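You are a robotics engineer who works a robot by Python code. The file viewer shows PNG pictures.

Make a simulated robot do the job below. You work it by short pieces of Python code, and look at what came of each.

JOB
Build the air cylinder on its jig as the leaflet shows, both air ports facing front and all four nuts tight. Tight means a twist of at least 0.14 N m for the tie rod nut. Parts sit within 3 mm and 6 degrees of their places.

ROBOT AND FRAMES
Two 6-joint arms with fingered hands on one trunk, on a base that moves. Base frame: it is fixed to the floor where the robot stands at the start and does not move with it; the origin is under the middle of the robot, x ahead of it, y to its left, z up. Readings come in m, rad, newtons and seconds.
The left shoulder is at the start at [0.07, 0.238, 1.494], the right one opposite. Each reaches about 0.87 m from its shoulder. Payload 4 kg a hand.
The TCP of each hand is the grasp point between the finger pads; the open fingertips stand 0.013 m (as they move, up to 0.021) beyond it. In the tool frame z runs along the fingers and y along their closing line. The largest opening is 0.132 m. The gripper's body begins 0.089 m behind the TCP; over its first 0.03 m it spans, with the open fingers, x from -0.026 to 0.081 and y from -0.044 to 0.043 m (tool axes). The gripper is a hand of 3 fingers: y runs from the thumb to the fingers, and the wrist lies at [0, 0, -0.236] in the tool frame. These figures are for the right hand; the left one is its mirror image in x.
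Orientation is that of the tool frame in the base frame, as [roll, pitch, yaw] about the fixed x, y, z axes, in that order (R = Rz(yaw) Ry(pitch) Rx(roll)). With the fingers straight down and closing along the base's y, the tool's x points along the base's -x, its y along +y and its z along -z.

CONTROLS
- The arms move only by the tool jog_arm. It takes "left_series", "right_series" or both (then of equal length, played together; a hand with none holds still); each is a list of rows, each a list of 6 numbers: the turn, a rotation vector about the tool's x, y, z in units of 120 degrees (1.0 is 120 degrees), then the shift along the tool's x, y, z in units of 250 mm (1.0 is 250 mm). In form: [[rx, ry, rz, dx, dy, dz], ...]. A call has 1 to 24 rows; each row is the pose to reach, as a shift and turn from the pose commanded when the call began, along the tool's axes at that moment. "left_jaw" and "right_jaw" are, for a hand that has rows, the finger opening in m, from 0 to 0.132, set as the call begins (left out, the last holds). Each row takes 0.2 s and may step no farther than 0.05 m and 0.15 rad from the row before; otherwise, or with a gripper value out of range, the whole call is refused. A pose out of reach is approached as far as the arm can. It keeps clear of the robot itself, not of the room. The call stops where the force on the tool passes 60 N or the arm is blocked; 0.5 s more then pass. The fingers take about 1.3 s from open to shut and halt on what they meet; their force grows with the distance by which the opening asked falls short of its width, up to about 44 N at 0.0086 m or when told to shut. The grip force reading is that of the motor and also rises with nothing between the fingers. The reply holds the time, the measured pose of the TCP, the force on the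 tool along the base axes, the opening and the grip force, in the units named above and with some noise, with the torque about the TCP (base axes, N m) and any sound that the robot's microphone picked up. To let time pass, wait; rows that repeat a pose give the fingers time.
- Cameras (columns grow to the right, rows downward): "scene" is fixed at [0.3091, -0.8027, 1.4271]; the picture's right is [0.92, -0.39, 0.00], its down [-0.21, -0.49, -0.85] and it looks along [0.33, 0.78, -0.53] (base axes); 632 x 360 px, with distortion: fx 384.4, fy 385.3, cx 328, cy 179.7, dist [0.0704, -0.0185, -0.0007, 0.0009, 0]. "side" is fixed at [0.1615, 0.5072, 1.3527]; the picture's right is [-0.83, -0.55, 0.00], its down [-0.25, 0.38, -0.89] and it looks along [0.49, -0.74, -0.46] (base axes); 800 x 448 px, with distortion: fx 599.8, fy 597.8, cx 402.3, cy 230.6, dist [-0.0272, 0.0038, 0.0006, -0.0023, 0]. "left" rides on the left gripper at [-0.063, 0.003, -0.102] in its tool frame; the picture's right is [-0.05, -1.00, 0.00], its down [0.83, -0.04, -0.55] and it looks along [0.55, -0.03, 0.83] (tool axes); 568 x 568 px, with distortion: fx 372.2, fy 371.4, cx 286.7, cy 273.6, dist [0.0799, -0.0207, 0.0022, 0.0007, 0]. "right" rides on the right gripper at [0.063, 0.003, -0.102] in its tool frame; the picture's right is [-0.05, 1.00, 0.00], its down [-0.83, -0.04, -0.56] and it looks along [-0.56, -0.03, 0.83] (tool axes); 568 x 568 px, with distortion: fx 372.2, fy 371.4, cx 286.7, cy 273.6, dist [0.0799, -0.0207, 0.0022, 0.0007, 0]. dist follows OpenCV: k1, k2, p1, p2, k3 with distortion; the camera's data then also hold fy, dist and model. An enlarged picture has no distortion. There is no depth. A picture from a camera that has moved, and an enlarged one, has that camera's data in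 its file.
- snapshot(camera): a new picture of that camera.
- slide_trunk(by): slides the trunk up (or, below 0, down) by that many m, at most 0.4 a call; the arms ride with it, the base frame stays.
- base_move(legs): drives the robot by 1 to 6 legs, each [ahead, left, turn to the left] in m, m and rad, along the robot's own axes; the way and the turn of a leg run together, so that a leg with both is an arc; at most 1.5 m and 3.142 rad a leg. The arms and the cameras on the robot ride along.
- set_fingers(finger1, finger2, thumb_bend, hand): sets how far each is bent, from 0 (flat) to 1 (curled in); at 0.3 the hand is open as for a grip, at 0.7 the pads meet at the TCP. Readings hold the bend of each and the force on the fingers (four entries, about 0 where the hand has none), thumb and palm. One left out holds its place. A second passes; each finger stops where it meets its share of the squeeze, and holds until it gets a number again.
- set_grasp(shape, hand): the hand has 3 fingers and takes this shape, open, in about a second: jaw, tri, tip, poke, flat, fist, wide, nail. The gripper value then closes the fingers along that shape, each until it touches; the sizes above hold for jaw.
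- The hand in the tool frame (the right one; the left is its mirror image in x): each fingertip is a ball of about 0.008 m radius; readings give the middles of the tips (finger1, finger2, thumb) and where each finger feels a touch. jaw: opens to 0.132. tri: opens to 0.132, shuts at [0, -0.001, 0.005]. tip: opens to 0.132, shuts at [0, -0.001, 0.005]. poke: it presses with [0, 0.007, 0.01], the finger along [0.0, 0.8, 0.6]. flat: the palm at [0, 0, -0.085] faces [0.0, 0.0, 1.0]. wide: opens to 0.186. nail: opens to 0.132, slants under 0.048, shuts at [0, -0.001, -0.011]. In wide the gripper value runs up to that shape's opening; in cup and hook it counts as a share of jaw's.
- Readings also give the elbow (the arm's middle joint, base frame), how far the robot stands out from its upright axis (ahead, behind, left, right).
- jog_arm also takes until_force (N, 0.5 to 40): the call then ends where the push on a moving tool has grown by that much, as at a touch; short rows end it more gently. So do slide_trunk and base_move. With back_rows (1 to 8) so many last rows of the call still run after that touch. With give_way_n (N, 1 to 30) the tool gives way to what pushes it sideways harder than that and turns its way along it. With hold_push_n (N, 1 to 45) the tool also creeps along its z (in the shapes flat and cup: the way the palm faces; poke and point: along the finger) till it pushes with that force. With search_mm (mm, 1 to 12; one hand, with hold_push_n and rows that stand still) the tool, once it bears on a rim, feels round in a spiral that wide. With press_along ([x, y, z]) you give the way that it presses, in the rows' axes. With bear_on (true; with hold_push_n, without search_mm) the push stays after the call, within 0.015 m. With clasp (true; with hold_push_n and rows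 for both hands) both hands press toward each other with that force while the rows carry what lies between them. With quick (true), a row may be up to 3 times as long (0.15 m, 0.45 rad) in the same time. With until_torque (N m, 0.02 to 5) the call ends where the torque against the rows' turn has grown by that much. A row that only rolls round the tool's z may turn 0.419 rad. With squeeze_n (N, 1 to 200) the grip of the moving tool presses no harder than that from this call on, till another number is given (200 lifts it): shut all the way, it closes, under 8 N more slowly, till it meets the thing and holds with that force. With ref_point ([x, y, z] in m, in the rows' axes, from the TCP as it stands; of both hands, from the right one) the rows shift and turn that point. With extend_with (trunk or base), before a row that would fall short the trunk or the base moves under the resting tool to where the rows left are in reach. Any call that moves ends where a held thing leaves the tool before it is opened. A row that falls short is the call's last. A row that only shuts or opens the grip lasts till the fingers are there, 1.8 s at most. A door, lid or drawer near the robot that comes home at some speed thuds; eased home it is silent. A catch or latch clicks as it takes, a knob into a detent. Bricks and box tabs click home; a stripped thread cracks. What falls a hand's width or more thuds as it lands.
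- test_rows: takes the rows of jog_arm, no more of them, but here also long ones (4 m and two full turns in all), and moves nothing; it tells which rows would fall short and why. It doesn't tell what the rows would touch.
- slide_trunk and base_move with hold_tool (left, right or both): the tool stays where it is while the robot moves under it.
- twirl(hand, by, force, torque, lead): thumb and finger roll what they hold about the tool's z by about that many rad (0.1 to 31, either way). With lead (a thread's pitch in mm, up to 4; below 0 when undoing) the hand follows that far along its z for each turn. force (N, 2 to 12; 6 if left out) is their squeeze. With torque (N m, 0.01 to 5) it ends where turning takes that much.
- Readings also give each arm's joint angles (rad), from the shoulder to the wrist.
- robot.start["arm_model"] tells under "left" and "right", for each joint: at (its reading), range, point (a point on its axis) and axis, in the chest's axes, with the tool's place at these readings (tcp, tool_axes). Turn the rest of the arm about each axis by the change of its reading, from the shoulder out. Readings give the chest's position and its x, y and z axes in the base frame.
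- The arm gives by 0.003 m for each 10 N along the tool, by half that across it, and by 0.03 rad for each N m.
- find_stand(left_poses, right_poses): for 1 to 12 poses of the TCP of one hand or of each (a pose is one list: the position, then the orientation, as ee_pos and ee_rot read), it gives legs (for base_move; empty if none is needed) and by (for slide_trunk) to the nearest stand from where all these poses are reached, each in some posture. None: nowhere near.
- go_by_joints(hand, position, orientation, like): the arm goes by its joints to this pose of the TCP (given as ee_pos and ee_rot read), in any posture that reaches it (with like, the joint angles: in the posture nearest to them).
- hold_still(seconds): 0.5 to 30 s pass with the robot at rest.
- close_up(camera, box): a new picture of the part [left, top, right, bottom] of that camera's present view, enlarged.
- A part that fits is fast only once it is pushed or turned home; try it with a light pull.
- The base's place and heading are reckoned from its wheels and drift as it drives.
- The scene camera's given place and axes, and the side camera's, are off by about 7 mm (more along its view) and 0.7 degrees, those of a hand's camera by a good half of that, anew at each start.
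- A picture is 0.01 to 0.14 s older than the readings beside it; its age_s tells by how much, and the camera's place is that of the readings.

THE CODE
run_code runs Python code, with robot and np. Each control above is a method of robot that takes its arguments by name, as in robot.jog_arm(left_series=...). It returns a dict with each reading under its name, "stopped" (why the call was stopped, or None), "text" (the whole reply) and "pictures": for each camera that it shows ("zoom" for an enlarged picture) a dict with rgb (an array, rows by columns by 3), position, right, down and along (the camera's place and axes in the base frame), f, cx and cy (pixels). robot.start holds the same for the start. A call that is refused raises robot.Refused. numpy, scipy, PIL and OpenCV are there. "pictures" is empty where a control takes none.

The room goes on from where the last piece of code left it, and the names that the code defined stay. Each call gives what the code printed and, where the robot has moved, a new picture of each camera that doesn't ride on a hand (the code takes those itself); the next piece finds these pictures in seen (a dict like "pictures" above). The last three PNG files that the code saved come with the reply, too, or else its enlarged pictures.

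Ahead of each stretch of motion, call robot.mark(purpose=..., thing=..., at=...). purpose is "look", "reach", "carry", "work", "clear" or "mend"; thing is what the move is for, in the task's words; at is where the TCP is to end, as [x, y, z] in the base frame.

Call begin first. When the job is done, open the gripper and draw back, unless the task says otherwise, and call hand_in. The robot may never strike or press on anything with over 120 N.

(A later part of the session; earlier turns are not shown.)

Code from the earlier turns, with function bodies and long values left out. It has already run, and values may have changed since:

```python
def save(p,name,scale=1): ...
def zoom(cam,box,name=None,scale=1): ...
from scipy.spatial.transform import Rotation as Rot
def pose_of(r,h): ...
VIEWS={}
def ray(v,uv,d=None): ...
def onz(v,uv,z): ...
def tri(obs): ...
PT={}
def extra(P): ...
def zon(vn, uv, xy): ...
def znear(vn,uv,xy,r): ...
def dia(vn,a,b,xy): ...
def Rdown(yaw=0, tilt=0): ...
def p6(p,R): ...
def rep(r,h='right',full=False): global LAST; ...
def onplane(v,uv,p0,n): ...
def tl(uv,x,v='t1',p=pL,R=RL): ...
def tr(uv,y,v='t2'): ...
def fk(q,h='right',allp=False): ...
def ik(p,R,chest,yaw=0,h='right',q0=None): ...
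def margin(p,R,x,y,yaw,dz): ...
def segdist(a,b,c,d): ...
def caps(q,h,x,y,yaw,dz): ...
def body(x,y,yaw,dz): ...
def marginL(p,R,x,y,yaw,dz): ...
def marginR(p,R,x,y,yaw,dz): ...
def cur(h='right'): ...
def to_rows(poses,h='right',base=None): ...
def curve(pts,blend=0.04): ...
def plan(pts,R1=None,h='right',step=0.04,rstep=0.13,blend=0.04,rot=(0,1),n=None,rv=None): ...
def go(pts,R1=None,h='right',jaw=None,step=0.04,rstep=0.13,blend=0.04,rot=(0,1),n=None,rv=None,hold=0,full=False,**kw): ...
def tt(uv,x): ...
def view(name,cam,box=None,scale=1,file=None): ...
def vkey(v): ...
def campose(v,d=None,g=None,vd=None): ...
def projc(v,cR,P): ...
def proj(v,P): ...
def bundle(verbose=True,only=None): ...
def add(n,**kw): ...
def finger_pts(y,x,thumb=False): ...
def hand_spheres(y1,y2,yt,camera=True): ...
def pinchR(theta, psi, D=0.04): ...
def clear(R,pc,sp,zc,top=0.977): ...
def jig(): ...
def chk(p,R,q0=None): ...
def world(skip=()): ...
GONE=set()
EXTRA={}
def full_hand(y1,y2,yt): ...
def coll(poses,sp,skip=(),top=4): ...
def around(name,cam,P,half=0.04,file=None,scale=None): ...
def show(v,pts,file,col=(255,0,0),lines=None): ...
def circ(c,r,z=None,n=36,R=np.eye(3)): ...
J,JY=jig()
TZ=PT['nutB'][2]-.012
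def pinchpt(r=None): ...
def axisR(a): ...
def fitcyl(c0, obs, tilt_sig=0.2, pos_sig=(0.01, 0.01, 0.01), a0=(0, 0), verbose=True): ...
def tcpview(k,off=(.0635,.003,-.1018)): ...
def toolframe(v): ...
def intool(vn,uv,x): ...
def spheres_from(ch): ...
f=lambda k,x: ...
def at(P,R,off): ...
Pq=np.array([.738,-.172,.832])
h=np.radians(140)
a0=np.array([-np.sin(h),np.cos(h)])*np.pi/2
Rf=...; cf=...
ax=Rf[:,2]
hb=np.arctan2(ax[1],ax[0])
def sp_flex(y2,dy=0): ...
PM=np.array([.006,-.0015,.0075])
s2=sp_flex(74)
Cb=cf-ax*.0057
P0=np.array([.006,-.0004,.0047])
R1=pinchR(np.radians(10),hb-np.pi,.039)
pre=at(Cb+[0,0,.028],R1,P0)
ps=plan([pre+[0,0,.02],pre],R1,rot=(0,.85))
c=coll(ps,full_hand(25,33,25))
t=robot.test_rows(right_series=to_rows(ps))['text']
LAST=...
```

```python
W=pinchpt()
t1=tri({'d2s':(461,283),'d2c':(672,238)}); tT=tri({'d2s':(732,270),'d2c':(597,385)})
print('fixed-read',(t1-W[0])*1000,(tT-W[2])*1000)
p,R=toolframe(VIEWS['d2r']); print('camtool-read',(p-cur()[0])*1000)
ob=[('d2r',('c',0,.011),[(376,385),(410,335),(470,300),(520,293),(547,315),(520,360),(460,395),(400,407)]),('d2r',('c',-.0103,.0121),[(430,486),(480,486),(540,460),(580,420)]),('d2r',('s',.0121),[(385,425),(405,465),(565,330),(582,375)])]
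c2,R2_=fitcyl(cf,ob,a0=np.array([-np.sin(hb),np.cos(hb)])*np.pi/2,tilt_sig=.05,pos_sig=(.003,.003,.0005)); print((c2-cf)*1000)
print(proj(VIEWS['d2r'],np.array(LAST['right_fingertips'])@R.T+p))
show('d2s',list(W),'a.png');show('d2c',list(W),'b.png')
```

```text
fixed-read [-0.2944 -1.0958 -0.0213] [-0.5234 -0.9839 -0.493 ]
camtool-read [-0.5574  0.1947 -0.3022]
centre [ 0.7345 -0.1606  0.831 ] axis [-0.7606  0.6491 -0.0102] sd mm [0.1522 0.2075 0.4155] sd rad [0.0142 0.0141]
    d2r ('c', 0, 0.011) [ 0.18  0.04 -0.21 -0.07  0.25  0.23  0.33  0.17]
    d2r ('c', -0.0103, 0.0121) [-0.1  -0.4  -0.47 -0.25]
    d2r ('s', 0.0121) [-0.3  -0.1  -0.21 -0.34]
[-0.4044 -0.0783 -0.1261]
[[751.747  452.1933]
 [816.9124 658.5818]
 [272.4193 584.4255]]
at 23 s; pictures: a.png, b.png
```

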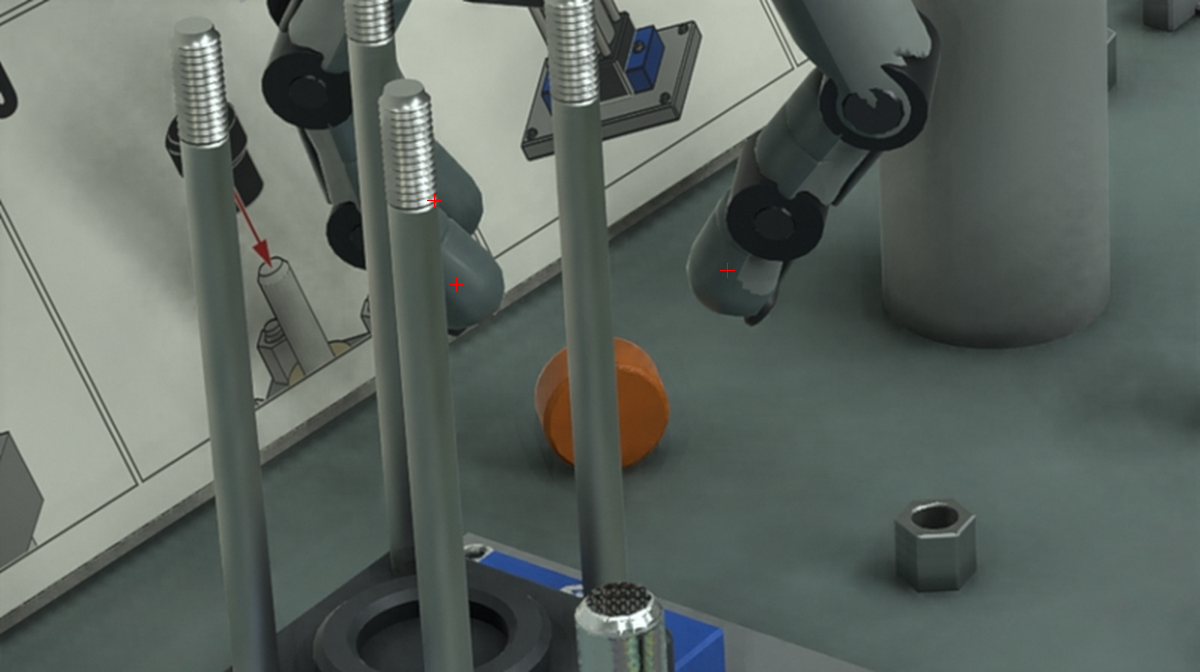

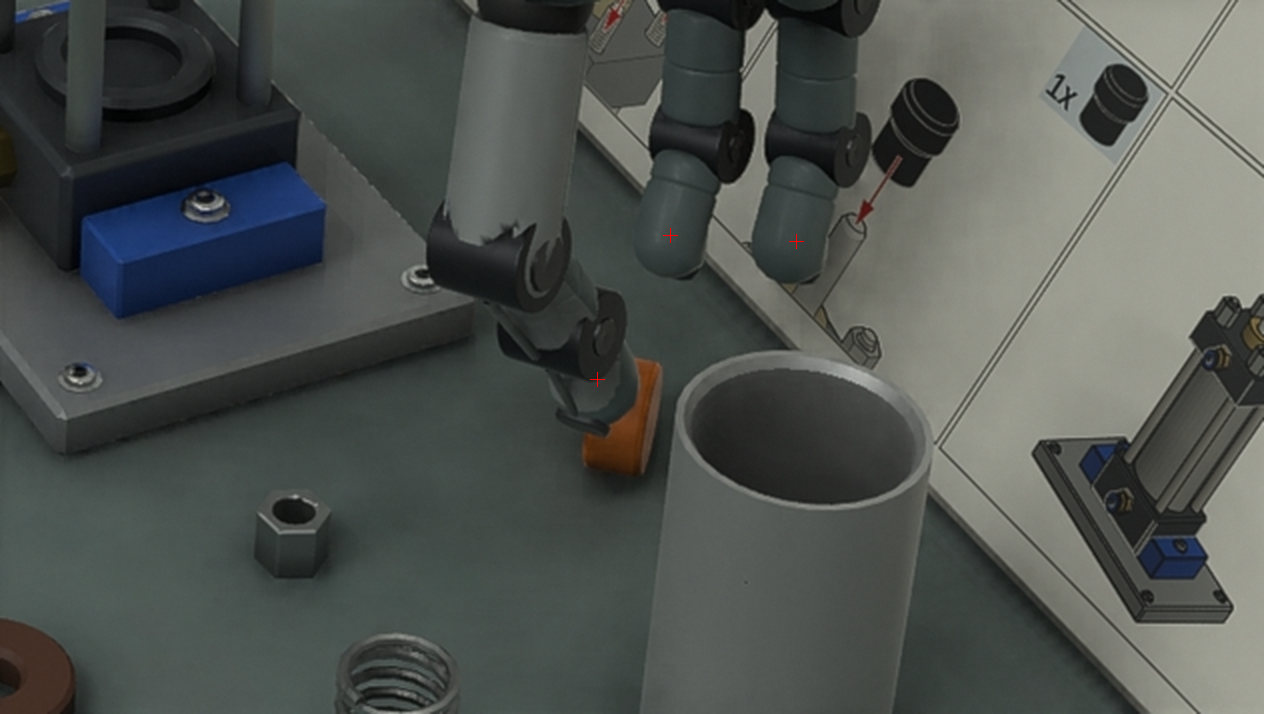

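```python
W=pinchpt(); mid=(W[0]+W[2])/2+[-.0004,-.0005,-.0002]
d=Cb+[-.0002,0,.0014]-mid
r=go([cur()[0]+d],R1,step=.012)
rep(robot.set_fingers(finger1=0.68,thumb_bend=0.68,hand='right')); print(pinchpt()-Cb)
view('d3r','right',[140,60,440,360],1.7,'c.png')
ff=LAST['right_finger forces']
if ff[0]>.8 and ff[4]>.8:
    W=pinchpt(); mid=(W[0]+W[2])/2; p0,R0=cur(); dpsi=np.radians(172-138)
    ps=[]
    for s in (.1,.28,.5,.72,.9,1):
        Rz=Rot.from_euler('z',dpsi*s).as_matrix(); ps.append((mid+Rz@(p0-mid)+[0,0,.0005*s],Rz@R0))
    coll(ps,full_hand(19,33,19),skip=['bumpE'])
    rep(robot.jog_arm(right_series=to_rows(ps))); print(pinchpt()-Cb)
    around('d4s','side',Cb+[0,0,.005],.02,file='a.png');view('d4r','right',[190,130,400,340],1.7,'b.png')
```

```text
stop: None | t 25.2 pos [0.7406, -0.17, 0.8394] rot [3.057, 0.158, 2.058] F [0.0, -0.4, -1.1] T [-0.04, -0.01, 0.0] open 0.0359 gf 0.0
   bend [0.6, 0.55, 0.6] ff [0.1, 0.0, 0.0, 0.0, 0.0, 0.1] tips [[0.0123, 0.0247, 0.0045], [-0.0121, 0.0336, 0.0044], [0.0001, -0.0244, 0.0042]] q [-0.194, 0.51, 0.0, 1.354, 0.372, -1.094, -0.005]
    right joints allow a turn about the tool's z of : [2.967, -2.967]
stop: None | t 26.5 pos [0.7407, -0.1697, 0.8397] rot [3.055, 0.157, 2.058] F [-0.3, 0.0, 0.2] T [-0.01, 0.02, 0.0] open 0.0221 gf 3.1
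   bend [0.62, 0.55, 0.68] ff [3.4, 0.0, 0.0, 0.1, 3.7, 0.0] tips [[0.0126, 0.019, 0.0072], [-0.0121, 0.0336, 0.0044], [-0.0004, -0.0146, 0.0051]] q [-0.194, 0.51, 0.0, 1.354, 0.372, -1.094, -0.005]
    left_mean force : [-0.06, 0.01, -0.04]
    right_mean force : [-0.25, -0.09, 0.04]
    right_touch : [[0.009, 0.0156, 0.0076], None, [0.0031, -0.008, 0.0055]]
[[ 0.0135  0.0141  0.0004]
 [ 0.0373 -0.0002  0.0083]
 [-0.0101 -0.0131  0.0017]]
clearance [('tr_pm', (12.4, 'cam', 0)), ('tube', (12.9, 'th', 5)), ('leaflet', (16.9, 'f2', 0)), ('plate', (21.5, 'f1', 5))]
stop: None | t 28.0 pos [0.7423, -0.168, 0.8402] rot [3.058, 0.154, 2.653] F [-0.4, 1.0, 0.2] T [0.04, -0.02, 0.03] open 0.0215 gf 5.0
   bend [0.6, 0.55, 0.68] ff [4.9, 0.0, 0.1, 0.0, 4.9, 0.0] tips [[0.0119, 0.0233, 0.0084], [-0.0121, 0.0336, 0.0044], [0.0001, -0.0128, 0.0035]] q [-0.232, 0.559, 0.0, 1.356, 0.518, -0.998, -0.642]
    right_touch : [[0.0078, 0.0172, 0.0071], None, [0.0027, -0.0056, 0.0052]]
    right joints allow a turn about the tool's z of : [3.665, -2.269]
[[ 0.005   0.0226  0.0002]
 [ 0.0299  0.0206  0.0087]
 [-0.002  -0.0149  0.0038]]
at 28 s; pictures: scene, side, c.png, a.png, b.png
```

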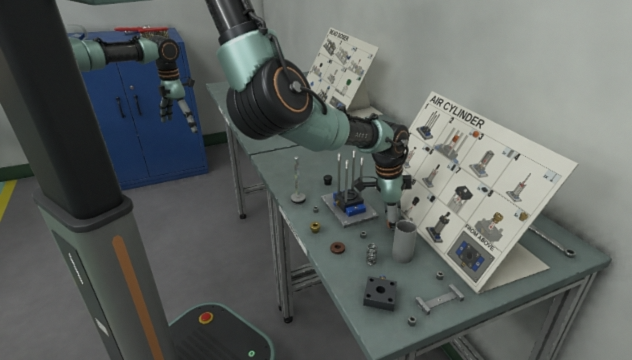

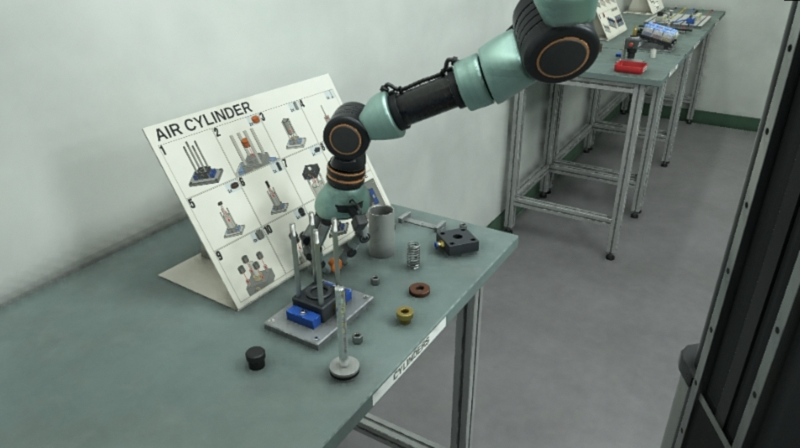

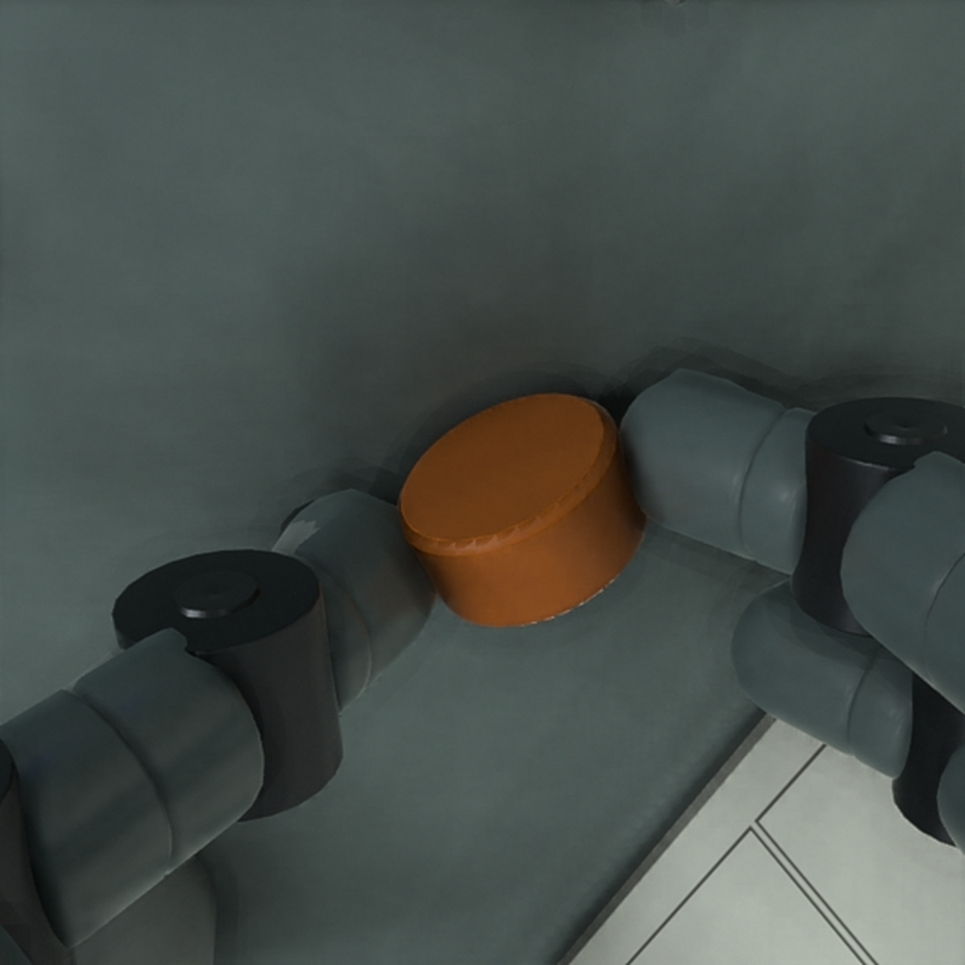

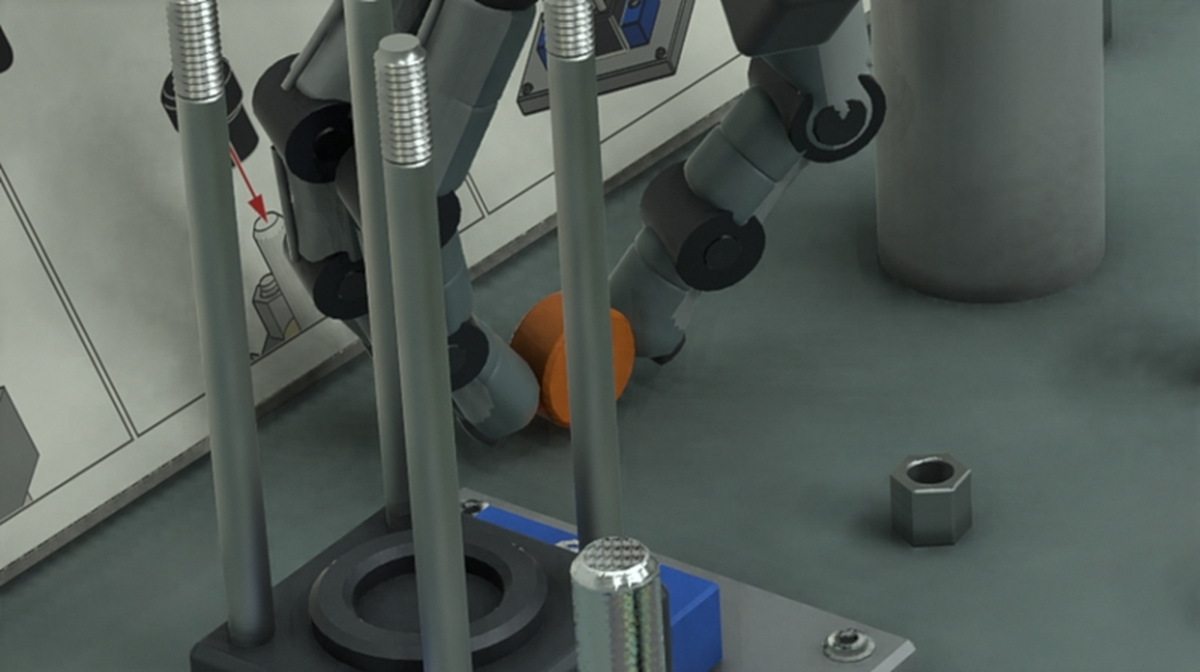

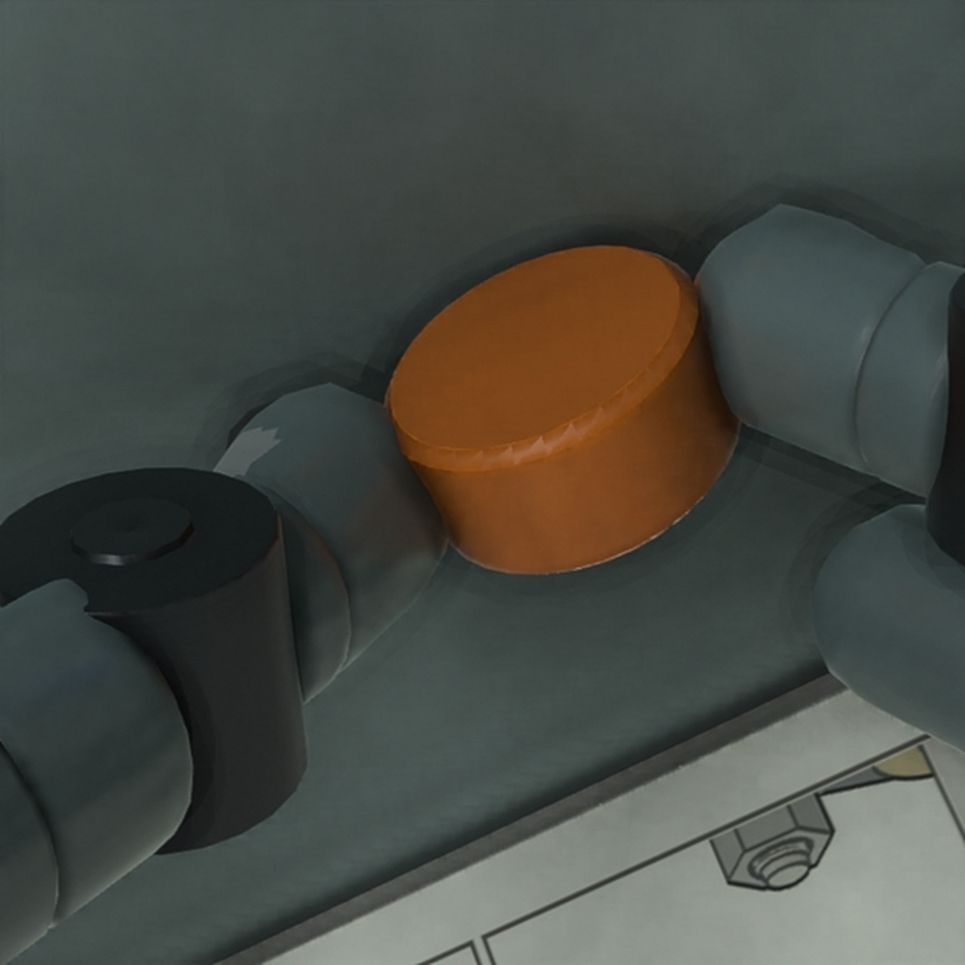

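```python
h=np.radians(172); a0=np.array([-np.sin(h),np.cos(h)])*np.pi/2
ob=[('d4r',('c',0,.011),[(392,395),(430,330),(520,268),(600,247),(660,262),(680,300),(645,365),(560,422),(480,447),(420,441)]),('d4r',('c',-.0103,.0121),[(470,562),(540,574),(620,555),(700,500),(733,450)]),
('d4s',('c',-.001,.0121),[(541,385),(548,358),(548,412),(562,426),(625,385),(635,352),(627,320),(613,308)]),('d4s',('c',-.0103,.0121),[(515,330),(535,305),(555,294)])]
c3,R3=fitcyl(Cb+[-.005,.005,.001],ob,a0=a0,tilt_sig=.2); ax=R3[:,2]; print(np.degrees(np.arctan2(ax[1],ax[0])),c3-ax*.0057,TZ+.0121)
save(VIEWS['sA'],'a.png',0.2)
```

```text
centre [ 0.7359 -0.1582  0.8339] axis [-0.9936  0.1083 -0.0319] sd mm [0.1308 0.1102 0.1953] sd rad [0.0188 0.0103]
    d4r ('c', 0, 0.011) [ 0.48  0.49  0.22  0.05  0.06 -0.23 -0.18  0.01 -0.    0.16]
    d4r ('c', -0.0103, 0.0121) [-0.03 -0.41 -0.67 -0.58 -0.33]
    d4s ('c', -0.001, 0.0121) [ 0.36  0.58  0.49 -0.29 -1.   -0.9  -0.08  0.27]
    d4s ('c', -0.0103, 0.0121) [0.12 0.38 0.77]
173.78054207881212 [ 0.7415 -0.1589  0.834 ] 0.8318429001273043
at 28 s; pictures: a.png
```

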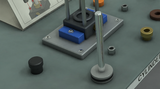

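```python
Cb=np.array([.7415,-.1589,TZ+.0121]); hb=np.radians(173.5); axb=np.array([np.cos(hb),np.sin(hb),0])
R2=pinchR(np.radians(52),hb-np.pi,.039)
robot.mark(purpose='mend',thing='orange bumper',at=at(Cb,R2,P0).tolist())
r=go([cur()[0]+[0,0,-.0012]],None,n=2,until_force=2.0,squeeze_n=5)
rep(robot.set_fingers(finger1=0.59,thumb_bend=0.615,finger2=0.40,hand='right')); print(pinchpt()-Cb)
p0,R0=cur(); m0=p0+R0@P0; m1=Cb+axb*.0011+[0,0,.0025]; rv=Rot.from_matrix(R2@R0.T).as_rotvec(); ps=[]
for s in (.06,.18,.33,.5,.67,.82,.94,1):
    R=Rot.from_rotvec(rv*s).as_matrix()@R0; m=m0+(m1-m0)*min(1,s*1.3); m[2]=max(m[2],m1[2]); ps.append((at(m,R,P0),R))
c=coll(ps,full_hand(26,58,22),skip=['bumpE']); t=robot.test_rows(right_series=to_rows(ps))['text']; print(t)
if c>3 and 'fall short' not in t:
    rep(robot.jog_arm(right_series=to_rows(ps))); print(pinchpt()-Cb)
around('d5s','side',Cb+[0,0,.005],.02,file='a.png');around('d5c','scene',Cb+[0,0,.005],.02,file='b.png');view('d5r','right',[170,120,420,370],1.7,'c.png')
```

```text
stop: stopped in row 2 (right hand): the force on the tool changed by as much as was asked; the commanded pose now lies on the row's line, as far along as the tool got | t 29.4 pos [0.7434, -0.1671, 0.8383] rot [3.056, 0.154, 2.649] F [0.3, -0.3, 1.1] T [-0.04, 0.01, 0.0] open 0.0222 gf 3.2
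   bend [0.63, 0.55, 0.67] ff [2.7, 0.1, 0.0, 0.0, 3.5, 0.0] tips [[0.0122, 0.0188, 0.0072], [-0.0121, 0.0336, 0.0044], [0.0005, -0.0162, 0.0051]] q [-0.229, 0.555, 0.0, 1.351, 0.515, -0.995, -0.642]
    right_touch : [[0.0088, 0.0128, 0.0068], None, [0.0035, -0.0084, 0.005]]
    right joints allow a turn about the tool's z of : [3.665, -2.269]
    stopped in row 2 (right hand) : the force on the tool changed by as much as was asked; the commanded pose now lies on the row's line, as far along as the tool got
stop: None | t 30.7 pos [0.744, -0.1677, 0.8399] rot [3.056, 0.154, 2.649] F [-0.3, -0.2, -0.8] T [0.01, 0.01, 0.02] open 0.035 gf 0.1
   bend [0.6, 0.46, 0.61] ff [0.0, 0.1, 0.0, 0.0, 0.1, 0.0] tips [[0.0126, 0.0252, 0.0063], [-0.0121, 0.0468, 0.0057], [0.0005, -0.024, 0.0032]] q [-0.229, 0.555, 0.0, 1.349, 0.515, -0.993, -0.642]
    left_mean force : [0.29, -0.14, -0.16]
    right_mean force : [-0.09, -0.31, 0.58]
[[ 0.0042  0.0194  0.0021]
 [ 0.0355  0.0269  0.0083]
 [-0.0084 -0.0298  0.0028]]
clearance [('plate', (8.6, 'f1', 7)), ('tube', (12.7, 'th', 0)), ('leaflet', (14.4, 'f2', 0)), ('blue', (17.1, 'f1', 7))]
every row is in reach
right fingertips at the last pose, as now bent (base frame): [[0.745, -0.133, 0.835], [0.764, -0.122, 0.859], [0.737, -0.183, 0.832]]
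stop: None | t 33.0 pos [0.74, -0.1601, 0.8416] rot [2.737, 0.837, 2.551] F [0.0, 0.3, -0.6] T [0.01, 0.02, 0.0] open 0.0357 gf 0.0
   bend [0.59, 0.4, 0.61] ff [0.0, 0.1, 0.0, 0.0, 0.0, 0.0] tips [[0.0126, 0.0252, 0.0063], [-0.012, 0.0573, 0.0045], [0.0005, -0.024, 0.0032]] q [-0.44, 0.305, 0.0, 1.33, -1.07, -0.4, 0.513]
    right joints allow a turn about the tool's z of : [2.443, -3.491]
[[ 0.0032  0.0265  0.0032]
 [ 0.0241  0.0472  0.031 ]
 [-0.0057 -0.0234  0.0011]]
at 33 s; pictures: scene, side, a.png, b.png, c.png
```

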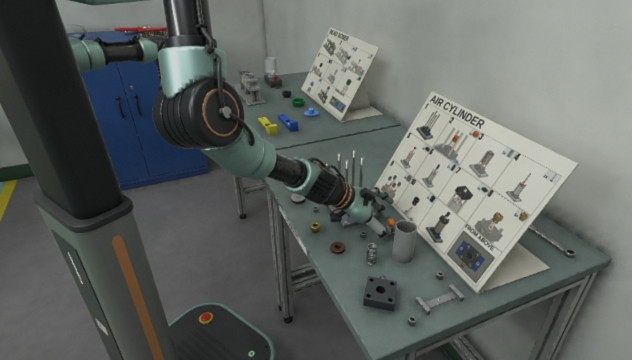

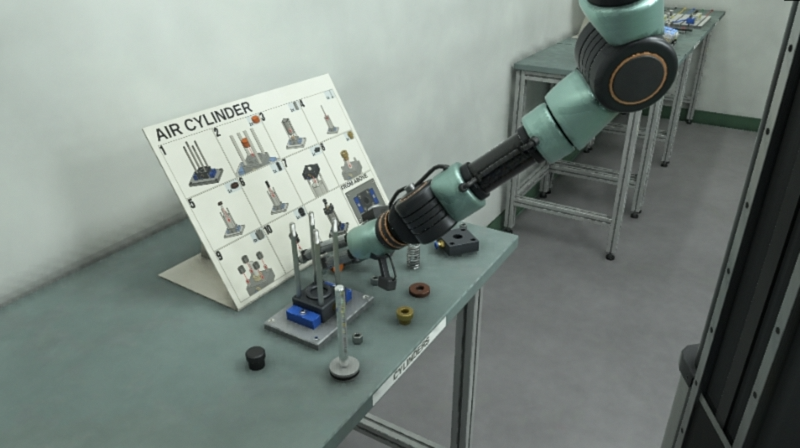

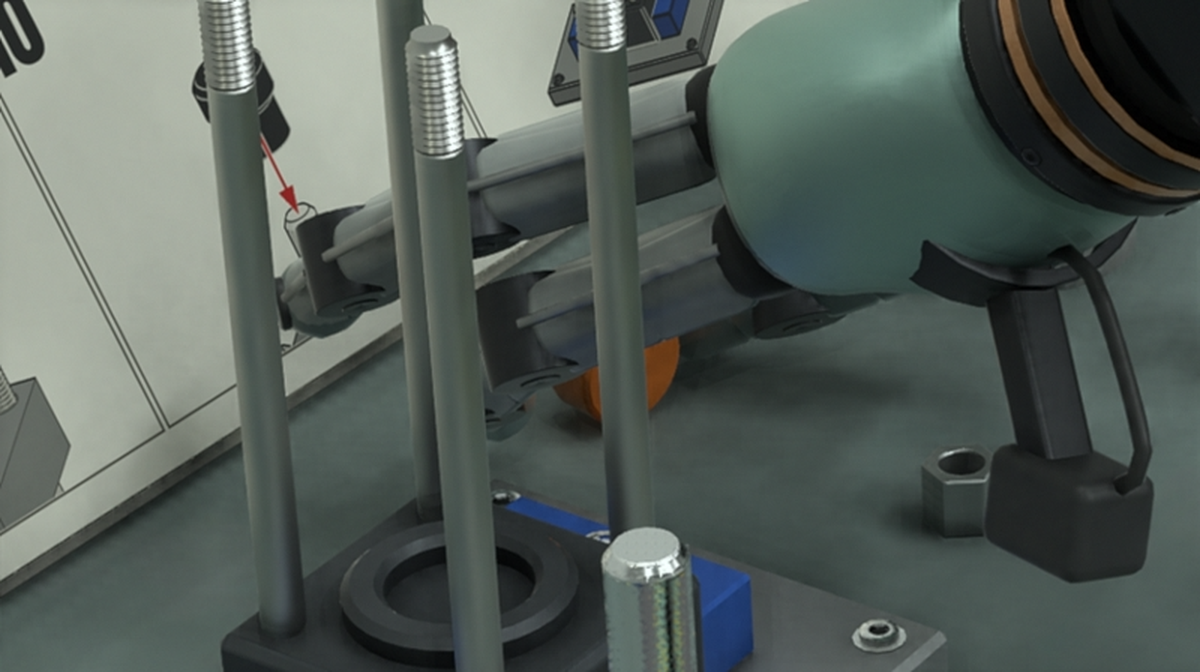

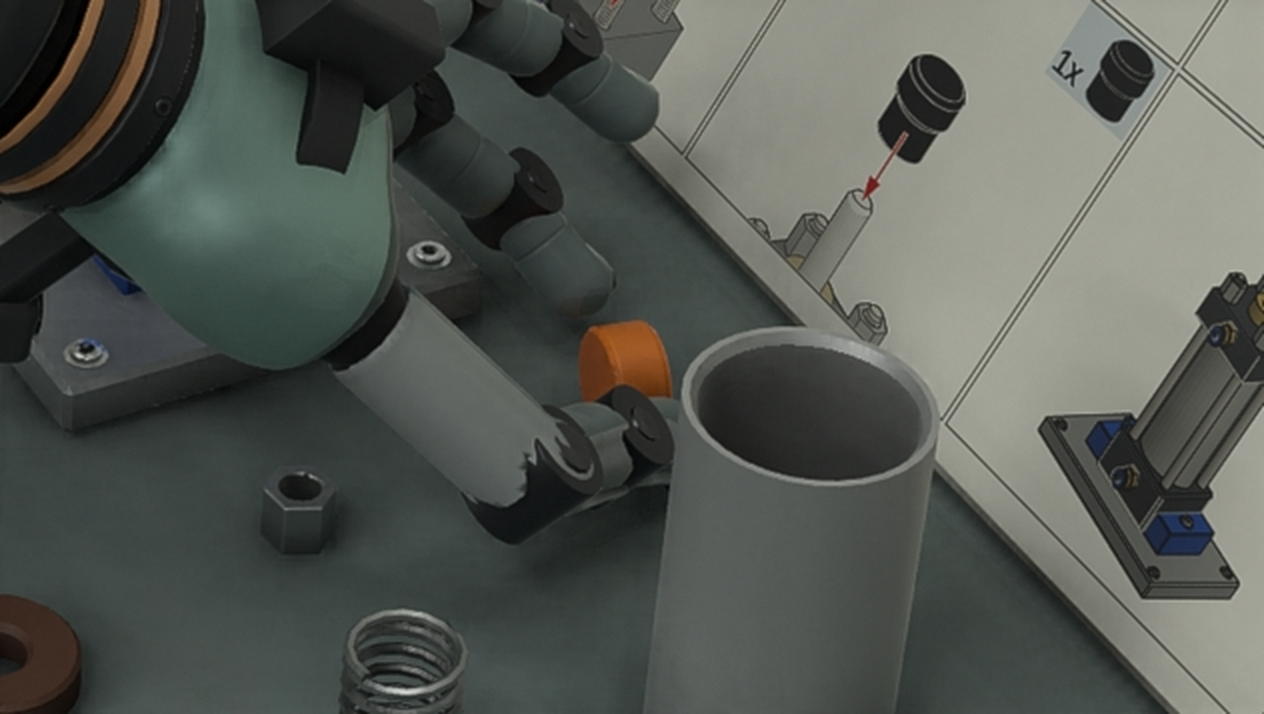

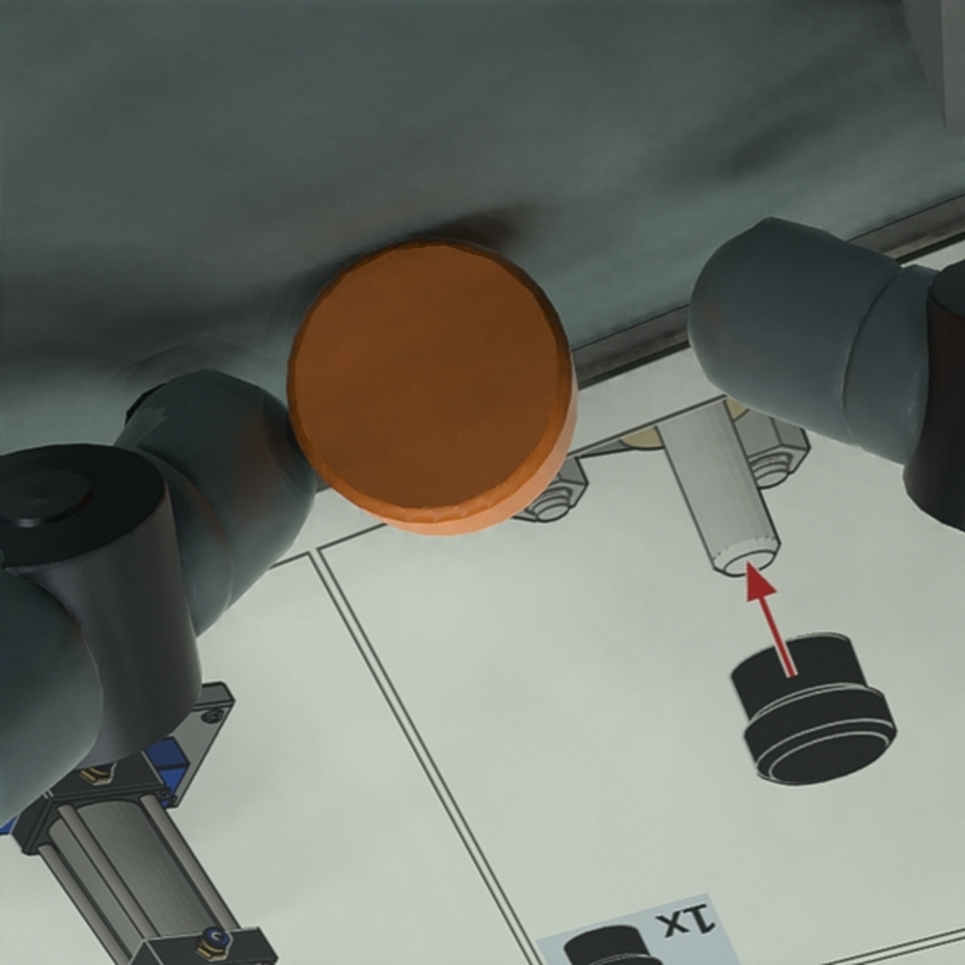

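```python
a0=np.array([-np.sin(hb),np.cos(hb)])*np.pi/2
obr=[('d5r',('c',0,.011),[(297,385),(330,295),(420,247),(510,275),(560,375),(535,455),(440,506),(345,480)]),('d5r',('c',-.001,.0121),[(288,385),(420,240),(570,375)]),('d5r',('c',-.0103,.0121),[(578,400),(560,465),(500,522),(440,535),(395,527)])]
obf=[('d5c',('c',-.0005,.0116),[(580,360),(586,332),(600,324)]),('d5c',('c',-.0105,.012),[(645,323),(662,345),(671,385)]),('d5s',('c',-.0005,.0116),[(586,390),(600,415),(660,400),(679,350)]),('d5s',('c',-.0105,.012),[(556,390),(580,410)])]
cF,RF=fitcyl(Cb+axb*.0057,obf,a0=a0,tilt_sig=.05,pos_sig=(.01,.01,.0003))
cH,RH=fitcyl(Cb+axb*.0057,obr,a0=a0,tilt_sig=.05)
p,R=toolframe(VIEWS['d5r']); print('cam-tool vs read',(p-cur()[0])*1000)
tips=np.array(LAST['right_fingertips']); Wh=tips@R.T+p; print('tips via hand cam',Wh[[0,2]],proj(VIEWS['d5r'],Wh[[0,2]]))
print('f1 by ray',[onplane(VIEWS['d5r'],u,p+R@[x,0,0],R[:,0]) for u,x in(((785,313),.012),((224,463),0))])
print('f1 tri',tri({'d5r':(785,313),'d5c':(578,282)}),pinchpt()[0], proj(VIEWS['d5c'],pinchpt()[0]))
save(VIEWS['sA'],'a.png',0.2)
```

```text
centre [ 0.7344 -0.1603  0.8321] axis [-0.9811  0.1638  0.1027] sd mm [0.0843 0.1196 0.15  ] sd rad [0.0143 0.0146]
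    d5c ('c', -0.0005, 0.0116) [ 0.12 -0.24 -0.37]
    d5c ('c', -0.0105, 0.012) [ 0.33  0.13 -0.24]
    d5s ('c', -0.0005, 0.0116) [-0.08 -0.06  0.04 -0.05]
    d5s ('c', -0.0105, 0.012) [ 0.22 -0.04]
centre [ 0.7368 -0.1603  0.8325] axis [-0.984   0.1781  0.006 ] sd mm [0.4164 0.1347 0.1448] sd rad [0.0228 0.0146]
    d5r ('c', 0, 0.011) [-0.05 -0.01 -0.1   0.06 -0.12 -0.27  0.11  0.07]
    d5r ('c', -0.001, 0.0121) [0.02 0.06 0.21]
    d5r ('c', -0.0103, 0.0121) [-0.    0.05 -0.02  0.01 -0.04]
cam-tool vs read [0.9397 1.2682 0.6013]
tips via hand cam [[ 0.7458 -0.1311  0.8356]
 [ 0.7366 -0.181   0.8335]] [[786.1488 302.9042]
 [214.9852 473.9525]]
f1 by ray [array([ 0.7455, -0.1315,  0.8364]), array([ 0.7393, -0.1811,  0.8322])]
f1 tri [ 0.7453 -0.132   0.8358] [ 0.7447 -0.1324  0.835 ] [576.131  282.9529]
at 33 s; pictures: a.png
```

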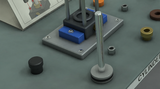

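```python
hb=np.radians(170.5); axb=np.array([np.cos(hb),np.sin(hb),0]); face=np.array([.735,-.1603,TZ+.0121])
R2=pinchR(np.radians(52),hb-np.pi,.040)
Pt=np.array([.0062,-.0003,.0047]); tgt=at(face-axb*.0046+[0,0,.0008]-np.array([.0004,.0006,.0004]),R2,Pt); print(tgt-cur()[0])
r=go([tgt],R2,n=2,hold=1)
print(cur()[0]-tgt,Rot.from_matrix(cur()[1]@R2.T).as_rotvec())
rep(robot.set_fingers(finger1=0.68,thumb_bend=0.645,hand='right')); print((pinchpt()-face))
view('d6r','right',[170,120,420,370],1.7,'b.png')
ff=LAST['right_finger forces']
if ff[0]>.8 and ff[4]>.8:
    robot.mark(purpose='carry',thing='orange bumper',at=[float(J[0]),float(J[1]),0.88])
    r=go([cur()[0]+[0,0,.012]],None,step=.006)
    view('d7r','right',[170,120,420,370],1.7,'c.png'); around('d7c','scene',Cb+[0,0,.012],.02,file='a.png')
```

```text
[-0.0011 -0.0033 -0.0018]
stop: None | t 33.8 pos [0.7399, -0.1637, 0.8398] rot [2.751, 0.844, 2.508] F [-0.3, 0.3, 0.3] T [-0.01, -0.02, 0.05] open 0.0357 gf 0.0
   bend [0.59, 0.4, 0.61] ff [0.0, 0.0, 0.0, 0.2, 0.1, 0.0] tips [[0.0126, 0.0252, 0.0063], [-0.012, 0.0573, 0.0045], [0.0005, -0.024, 0.0032]] q [-0.426, 0.288, 0.0, 1.321, -1.066, -0.449, 0.513]
    right joints allow a turn about the tool's z of : [2.443, -3.491]
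[ 0.001  -0.0003 -0.    ] [-0.0015 -0.001  -0.0012]
stop: None | t 35.1 pos [0.74, -0.1634, 0.8398] rot [2.751, 0.844, 2.508] F [-0.1, 0.3, -0.7] T [0.02, 0.02, -0.02] open 0.0263 gf 0.0
   bend [0.62, 0.4, 0.63] ff [0.0, 0.0, 0.0, 0.0, 0.0, 0.0] tips [[0.0119, 0.02, 0.0062], [-0.012, 0.0573, 0.0045], [0.0001, -0.0184, 0.0036]] q [-0.426, 0.288, 0.0, 1.321, -1.065, -0.449, 0.513]
    left_mean force : [0.04, 0.15, 0.0]
    right_mean force : [0.24, 0.01, 0.16]
[[ 0.0098  0.0192  0.0003]
 [ 0.0332  0.0441  0.0287]
 [ 0.0019 -0.0202  0.001 ]]
at 35 s; pictures: scene, side, b.png
```

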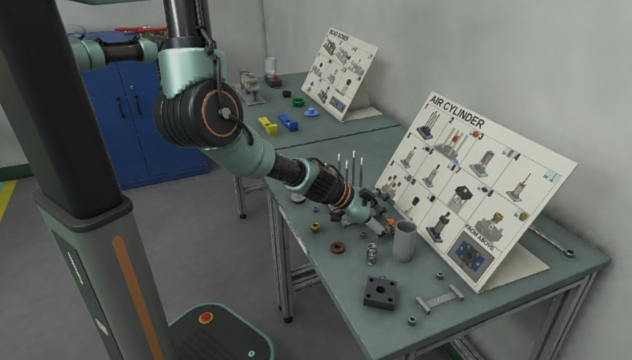

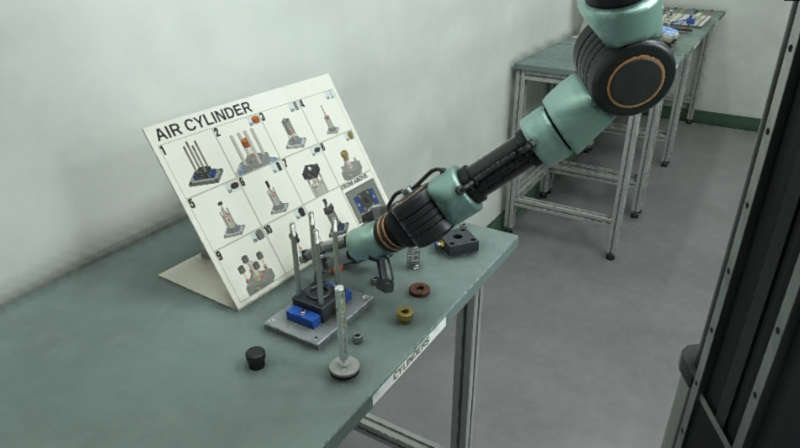

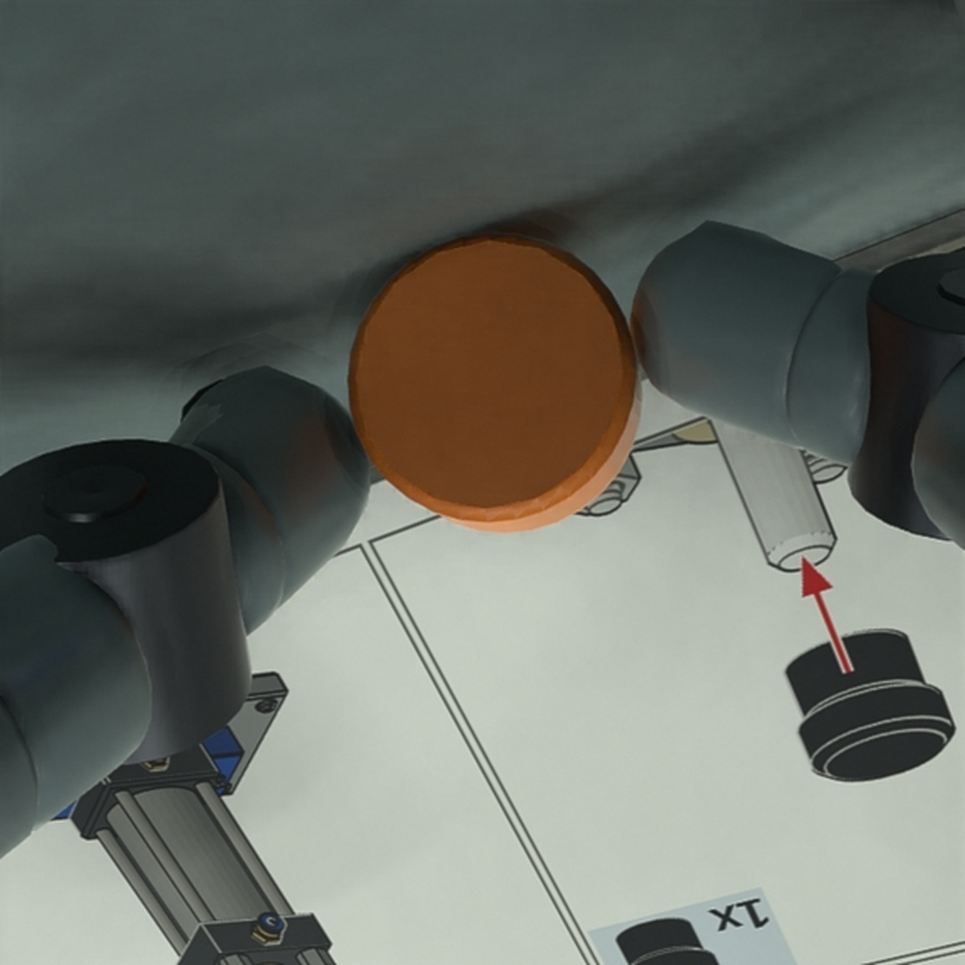

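```python
rep(robot.hold_still(seconds=0.5))
ff=LAST['right_finger forces']
if ff[0]>.8 and ff[4]>.8:
    robot.mark(purpose='carry',thing='orange bumper',at=[float(J[0]),float(J[1]),0.88])
    r=go([cur()[0]+[0,0,.012]],None,step=.006)
view('d7r','right',[170,120,420,370],1.7,'c.png'); around('d7c','scene',Cb+[0,0,.012],.02,file='a.png');around('d7s','side',Cb+[0,0,.012],.02,file='b.png')
```

```text
stop: None | t 35.7 pos [0.74, -0.1634, 0.8398] rot [2.751, 0.844, 2.508] F [-0.3, 0.7, 0.6] T [0.05, -0.01, 0.02] open 0.0247 gf 0.0
   bend [0.63, 0.4, 0.63] ff [0.5, 0.0, 0.1, 0.0, 0.3, 0.0] tips [[0.0119, 0.0192, 0.0066], [-0.012, 0.0573, 0.0045], [0.0001, -0.0184, 0.0036]] q [-0.426, 0.288, 0.0, 1.321, -1.065, -0.449, 0.513]
    left_mean force : [0.28, 0.44, -0.31]
    right_mean force : [-0.02, -0.42, 0.12]
    right_touch : [[0.0097, 0.0118, 0.0061], None, [0.0022, -0.0112, 0.0034]]
at 36 s; pictures: scene, side, c.png, a.png, b.png
```

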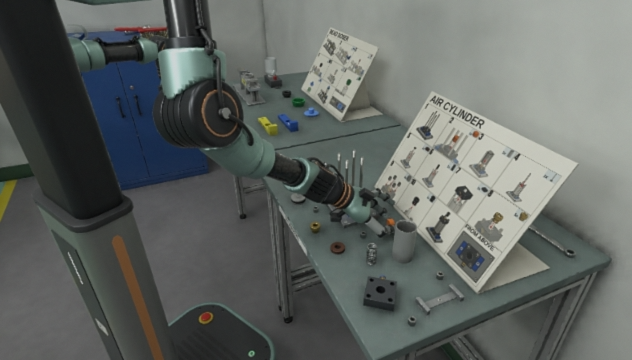

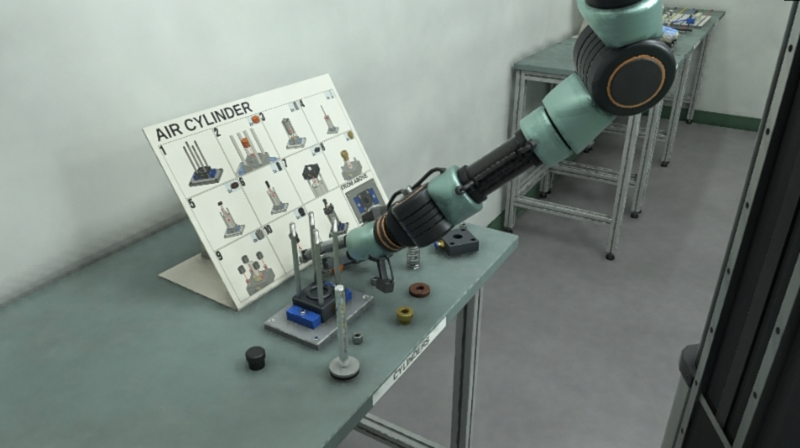

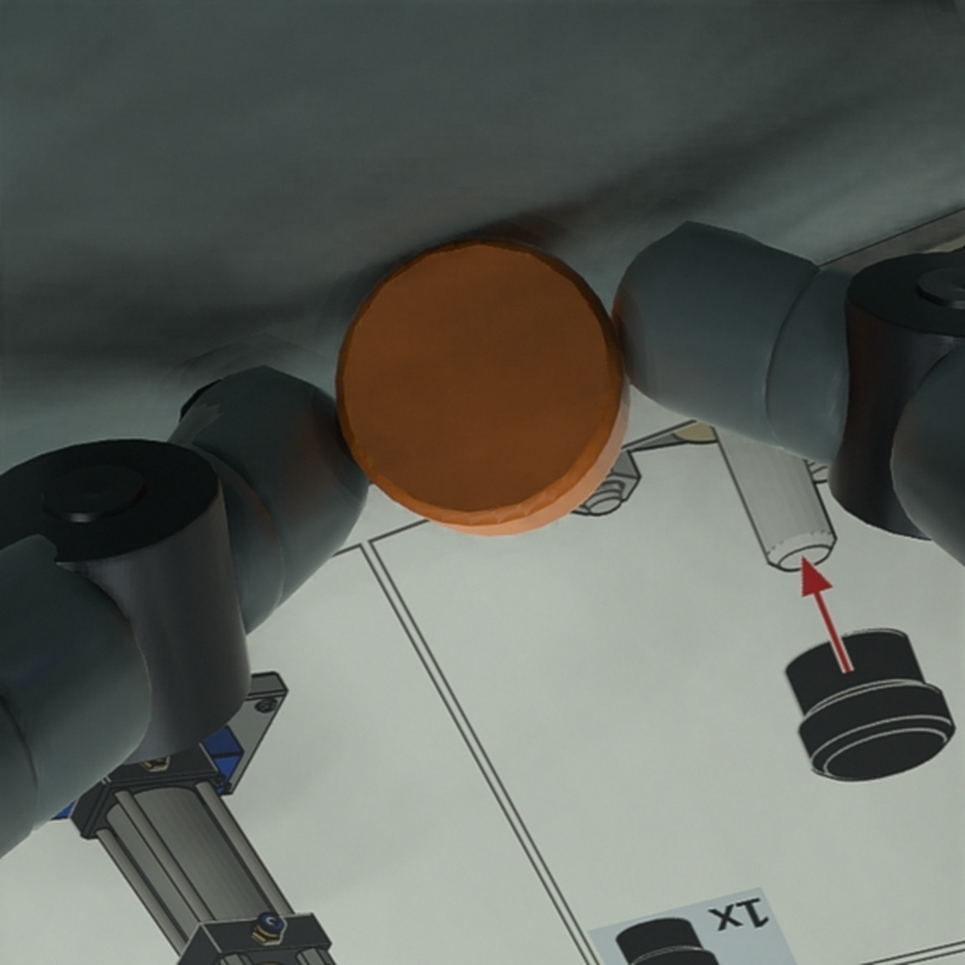

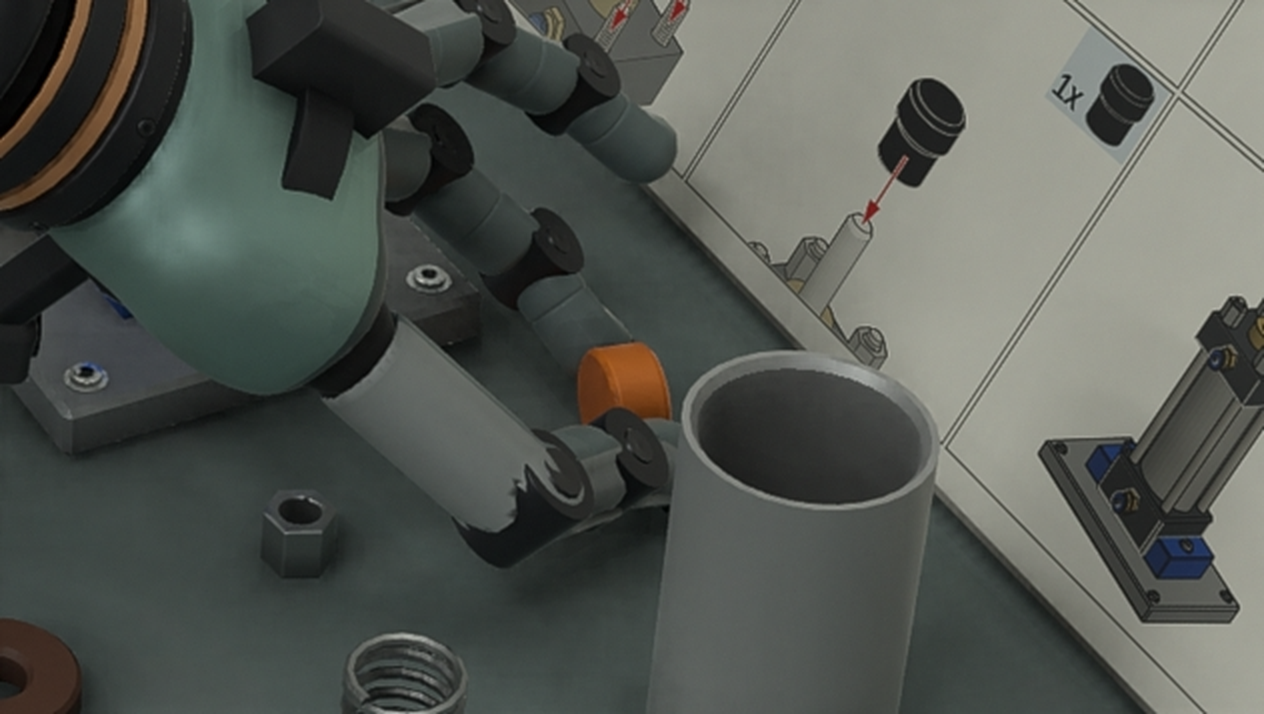

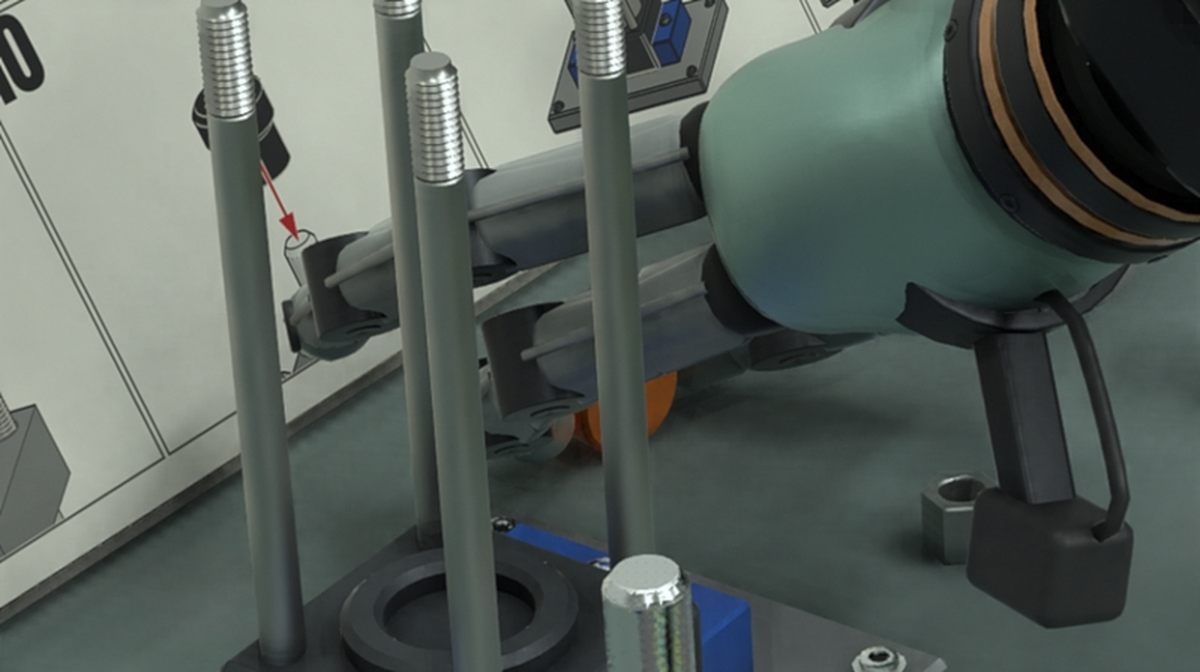

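```python
rep(robot.hold_still(seconds=1.2))
ff=LAST['right_finger forces']
if ff[0]>1 and ff[4]>1:
    robot.mark(purpose='carry',thing='orange bumper',at=[float(J[0]),float(J[1]),0.88])
    r=go([cur()[0]+[0,0,.012]],None,step=.006)
view('d8r','right',[170,120,420,370],1.7,'c.png'); around('d8c','scene',Cb+[0,0,.012],.02,file='a.png');around('d8s','side',Cb+[0,0,.012],.02,file='b.png')
```

```text
stop: None | t 36.9 pos [0.7399, -0.1635, 0.8397] rot [2.751, 0.844, 2.508] F [-0.4, -0.1, 0.2] T [0.02, 0.02, -0.02] open 0.0228 gf 0.3
   bend [0.64, 0.4, 0.63] ff [0.2, 0.1, 0.0, 0.1, 0.1, 0.0] tips [[0.0117, 0.0172, 0.0063], [-0.012, 0.0573, 0.0045], [0.0001, -0.0184, 0.0036]] q [-0.426, 0.288, 0.0, 1.321, -1.065, -0.449, 0.513]
    left_mean force : [0.02, -0.15, -0.16]
    right_mean force : [-0.26, -0.1, 0.03]
at 37 s; pictures: scene, side, c.png, a.png, b.png
```

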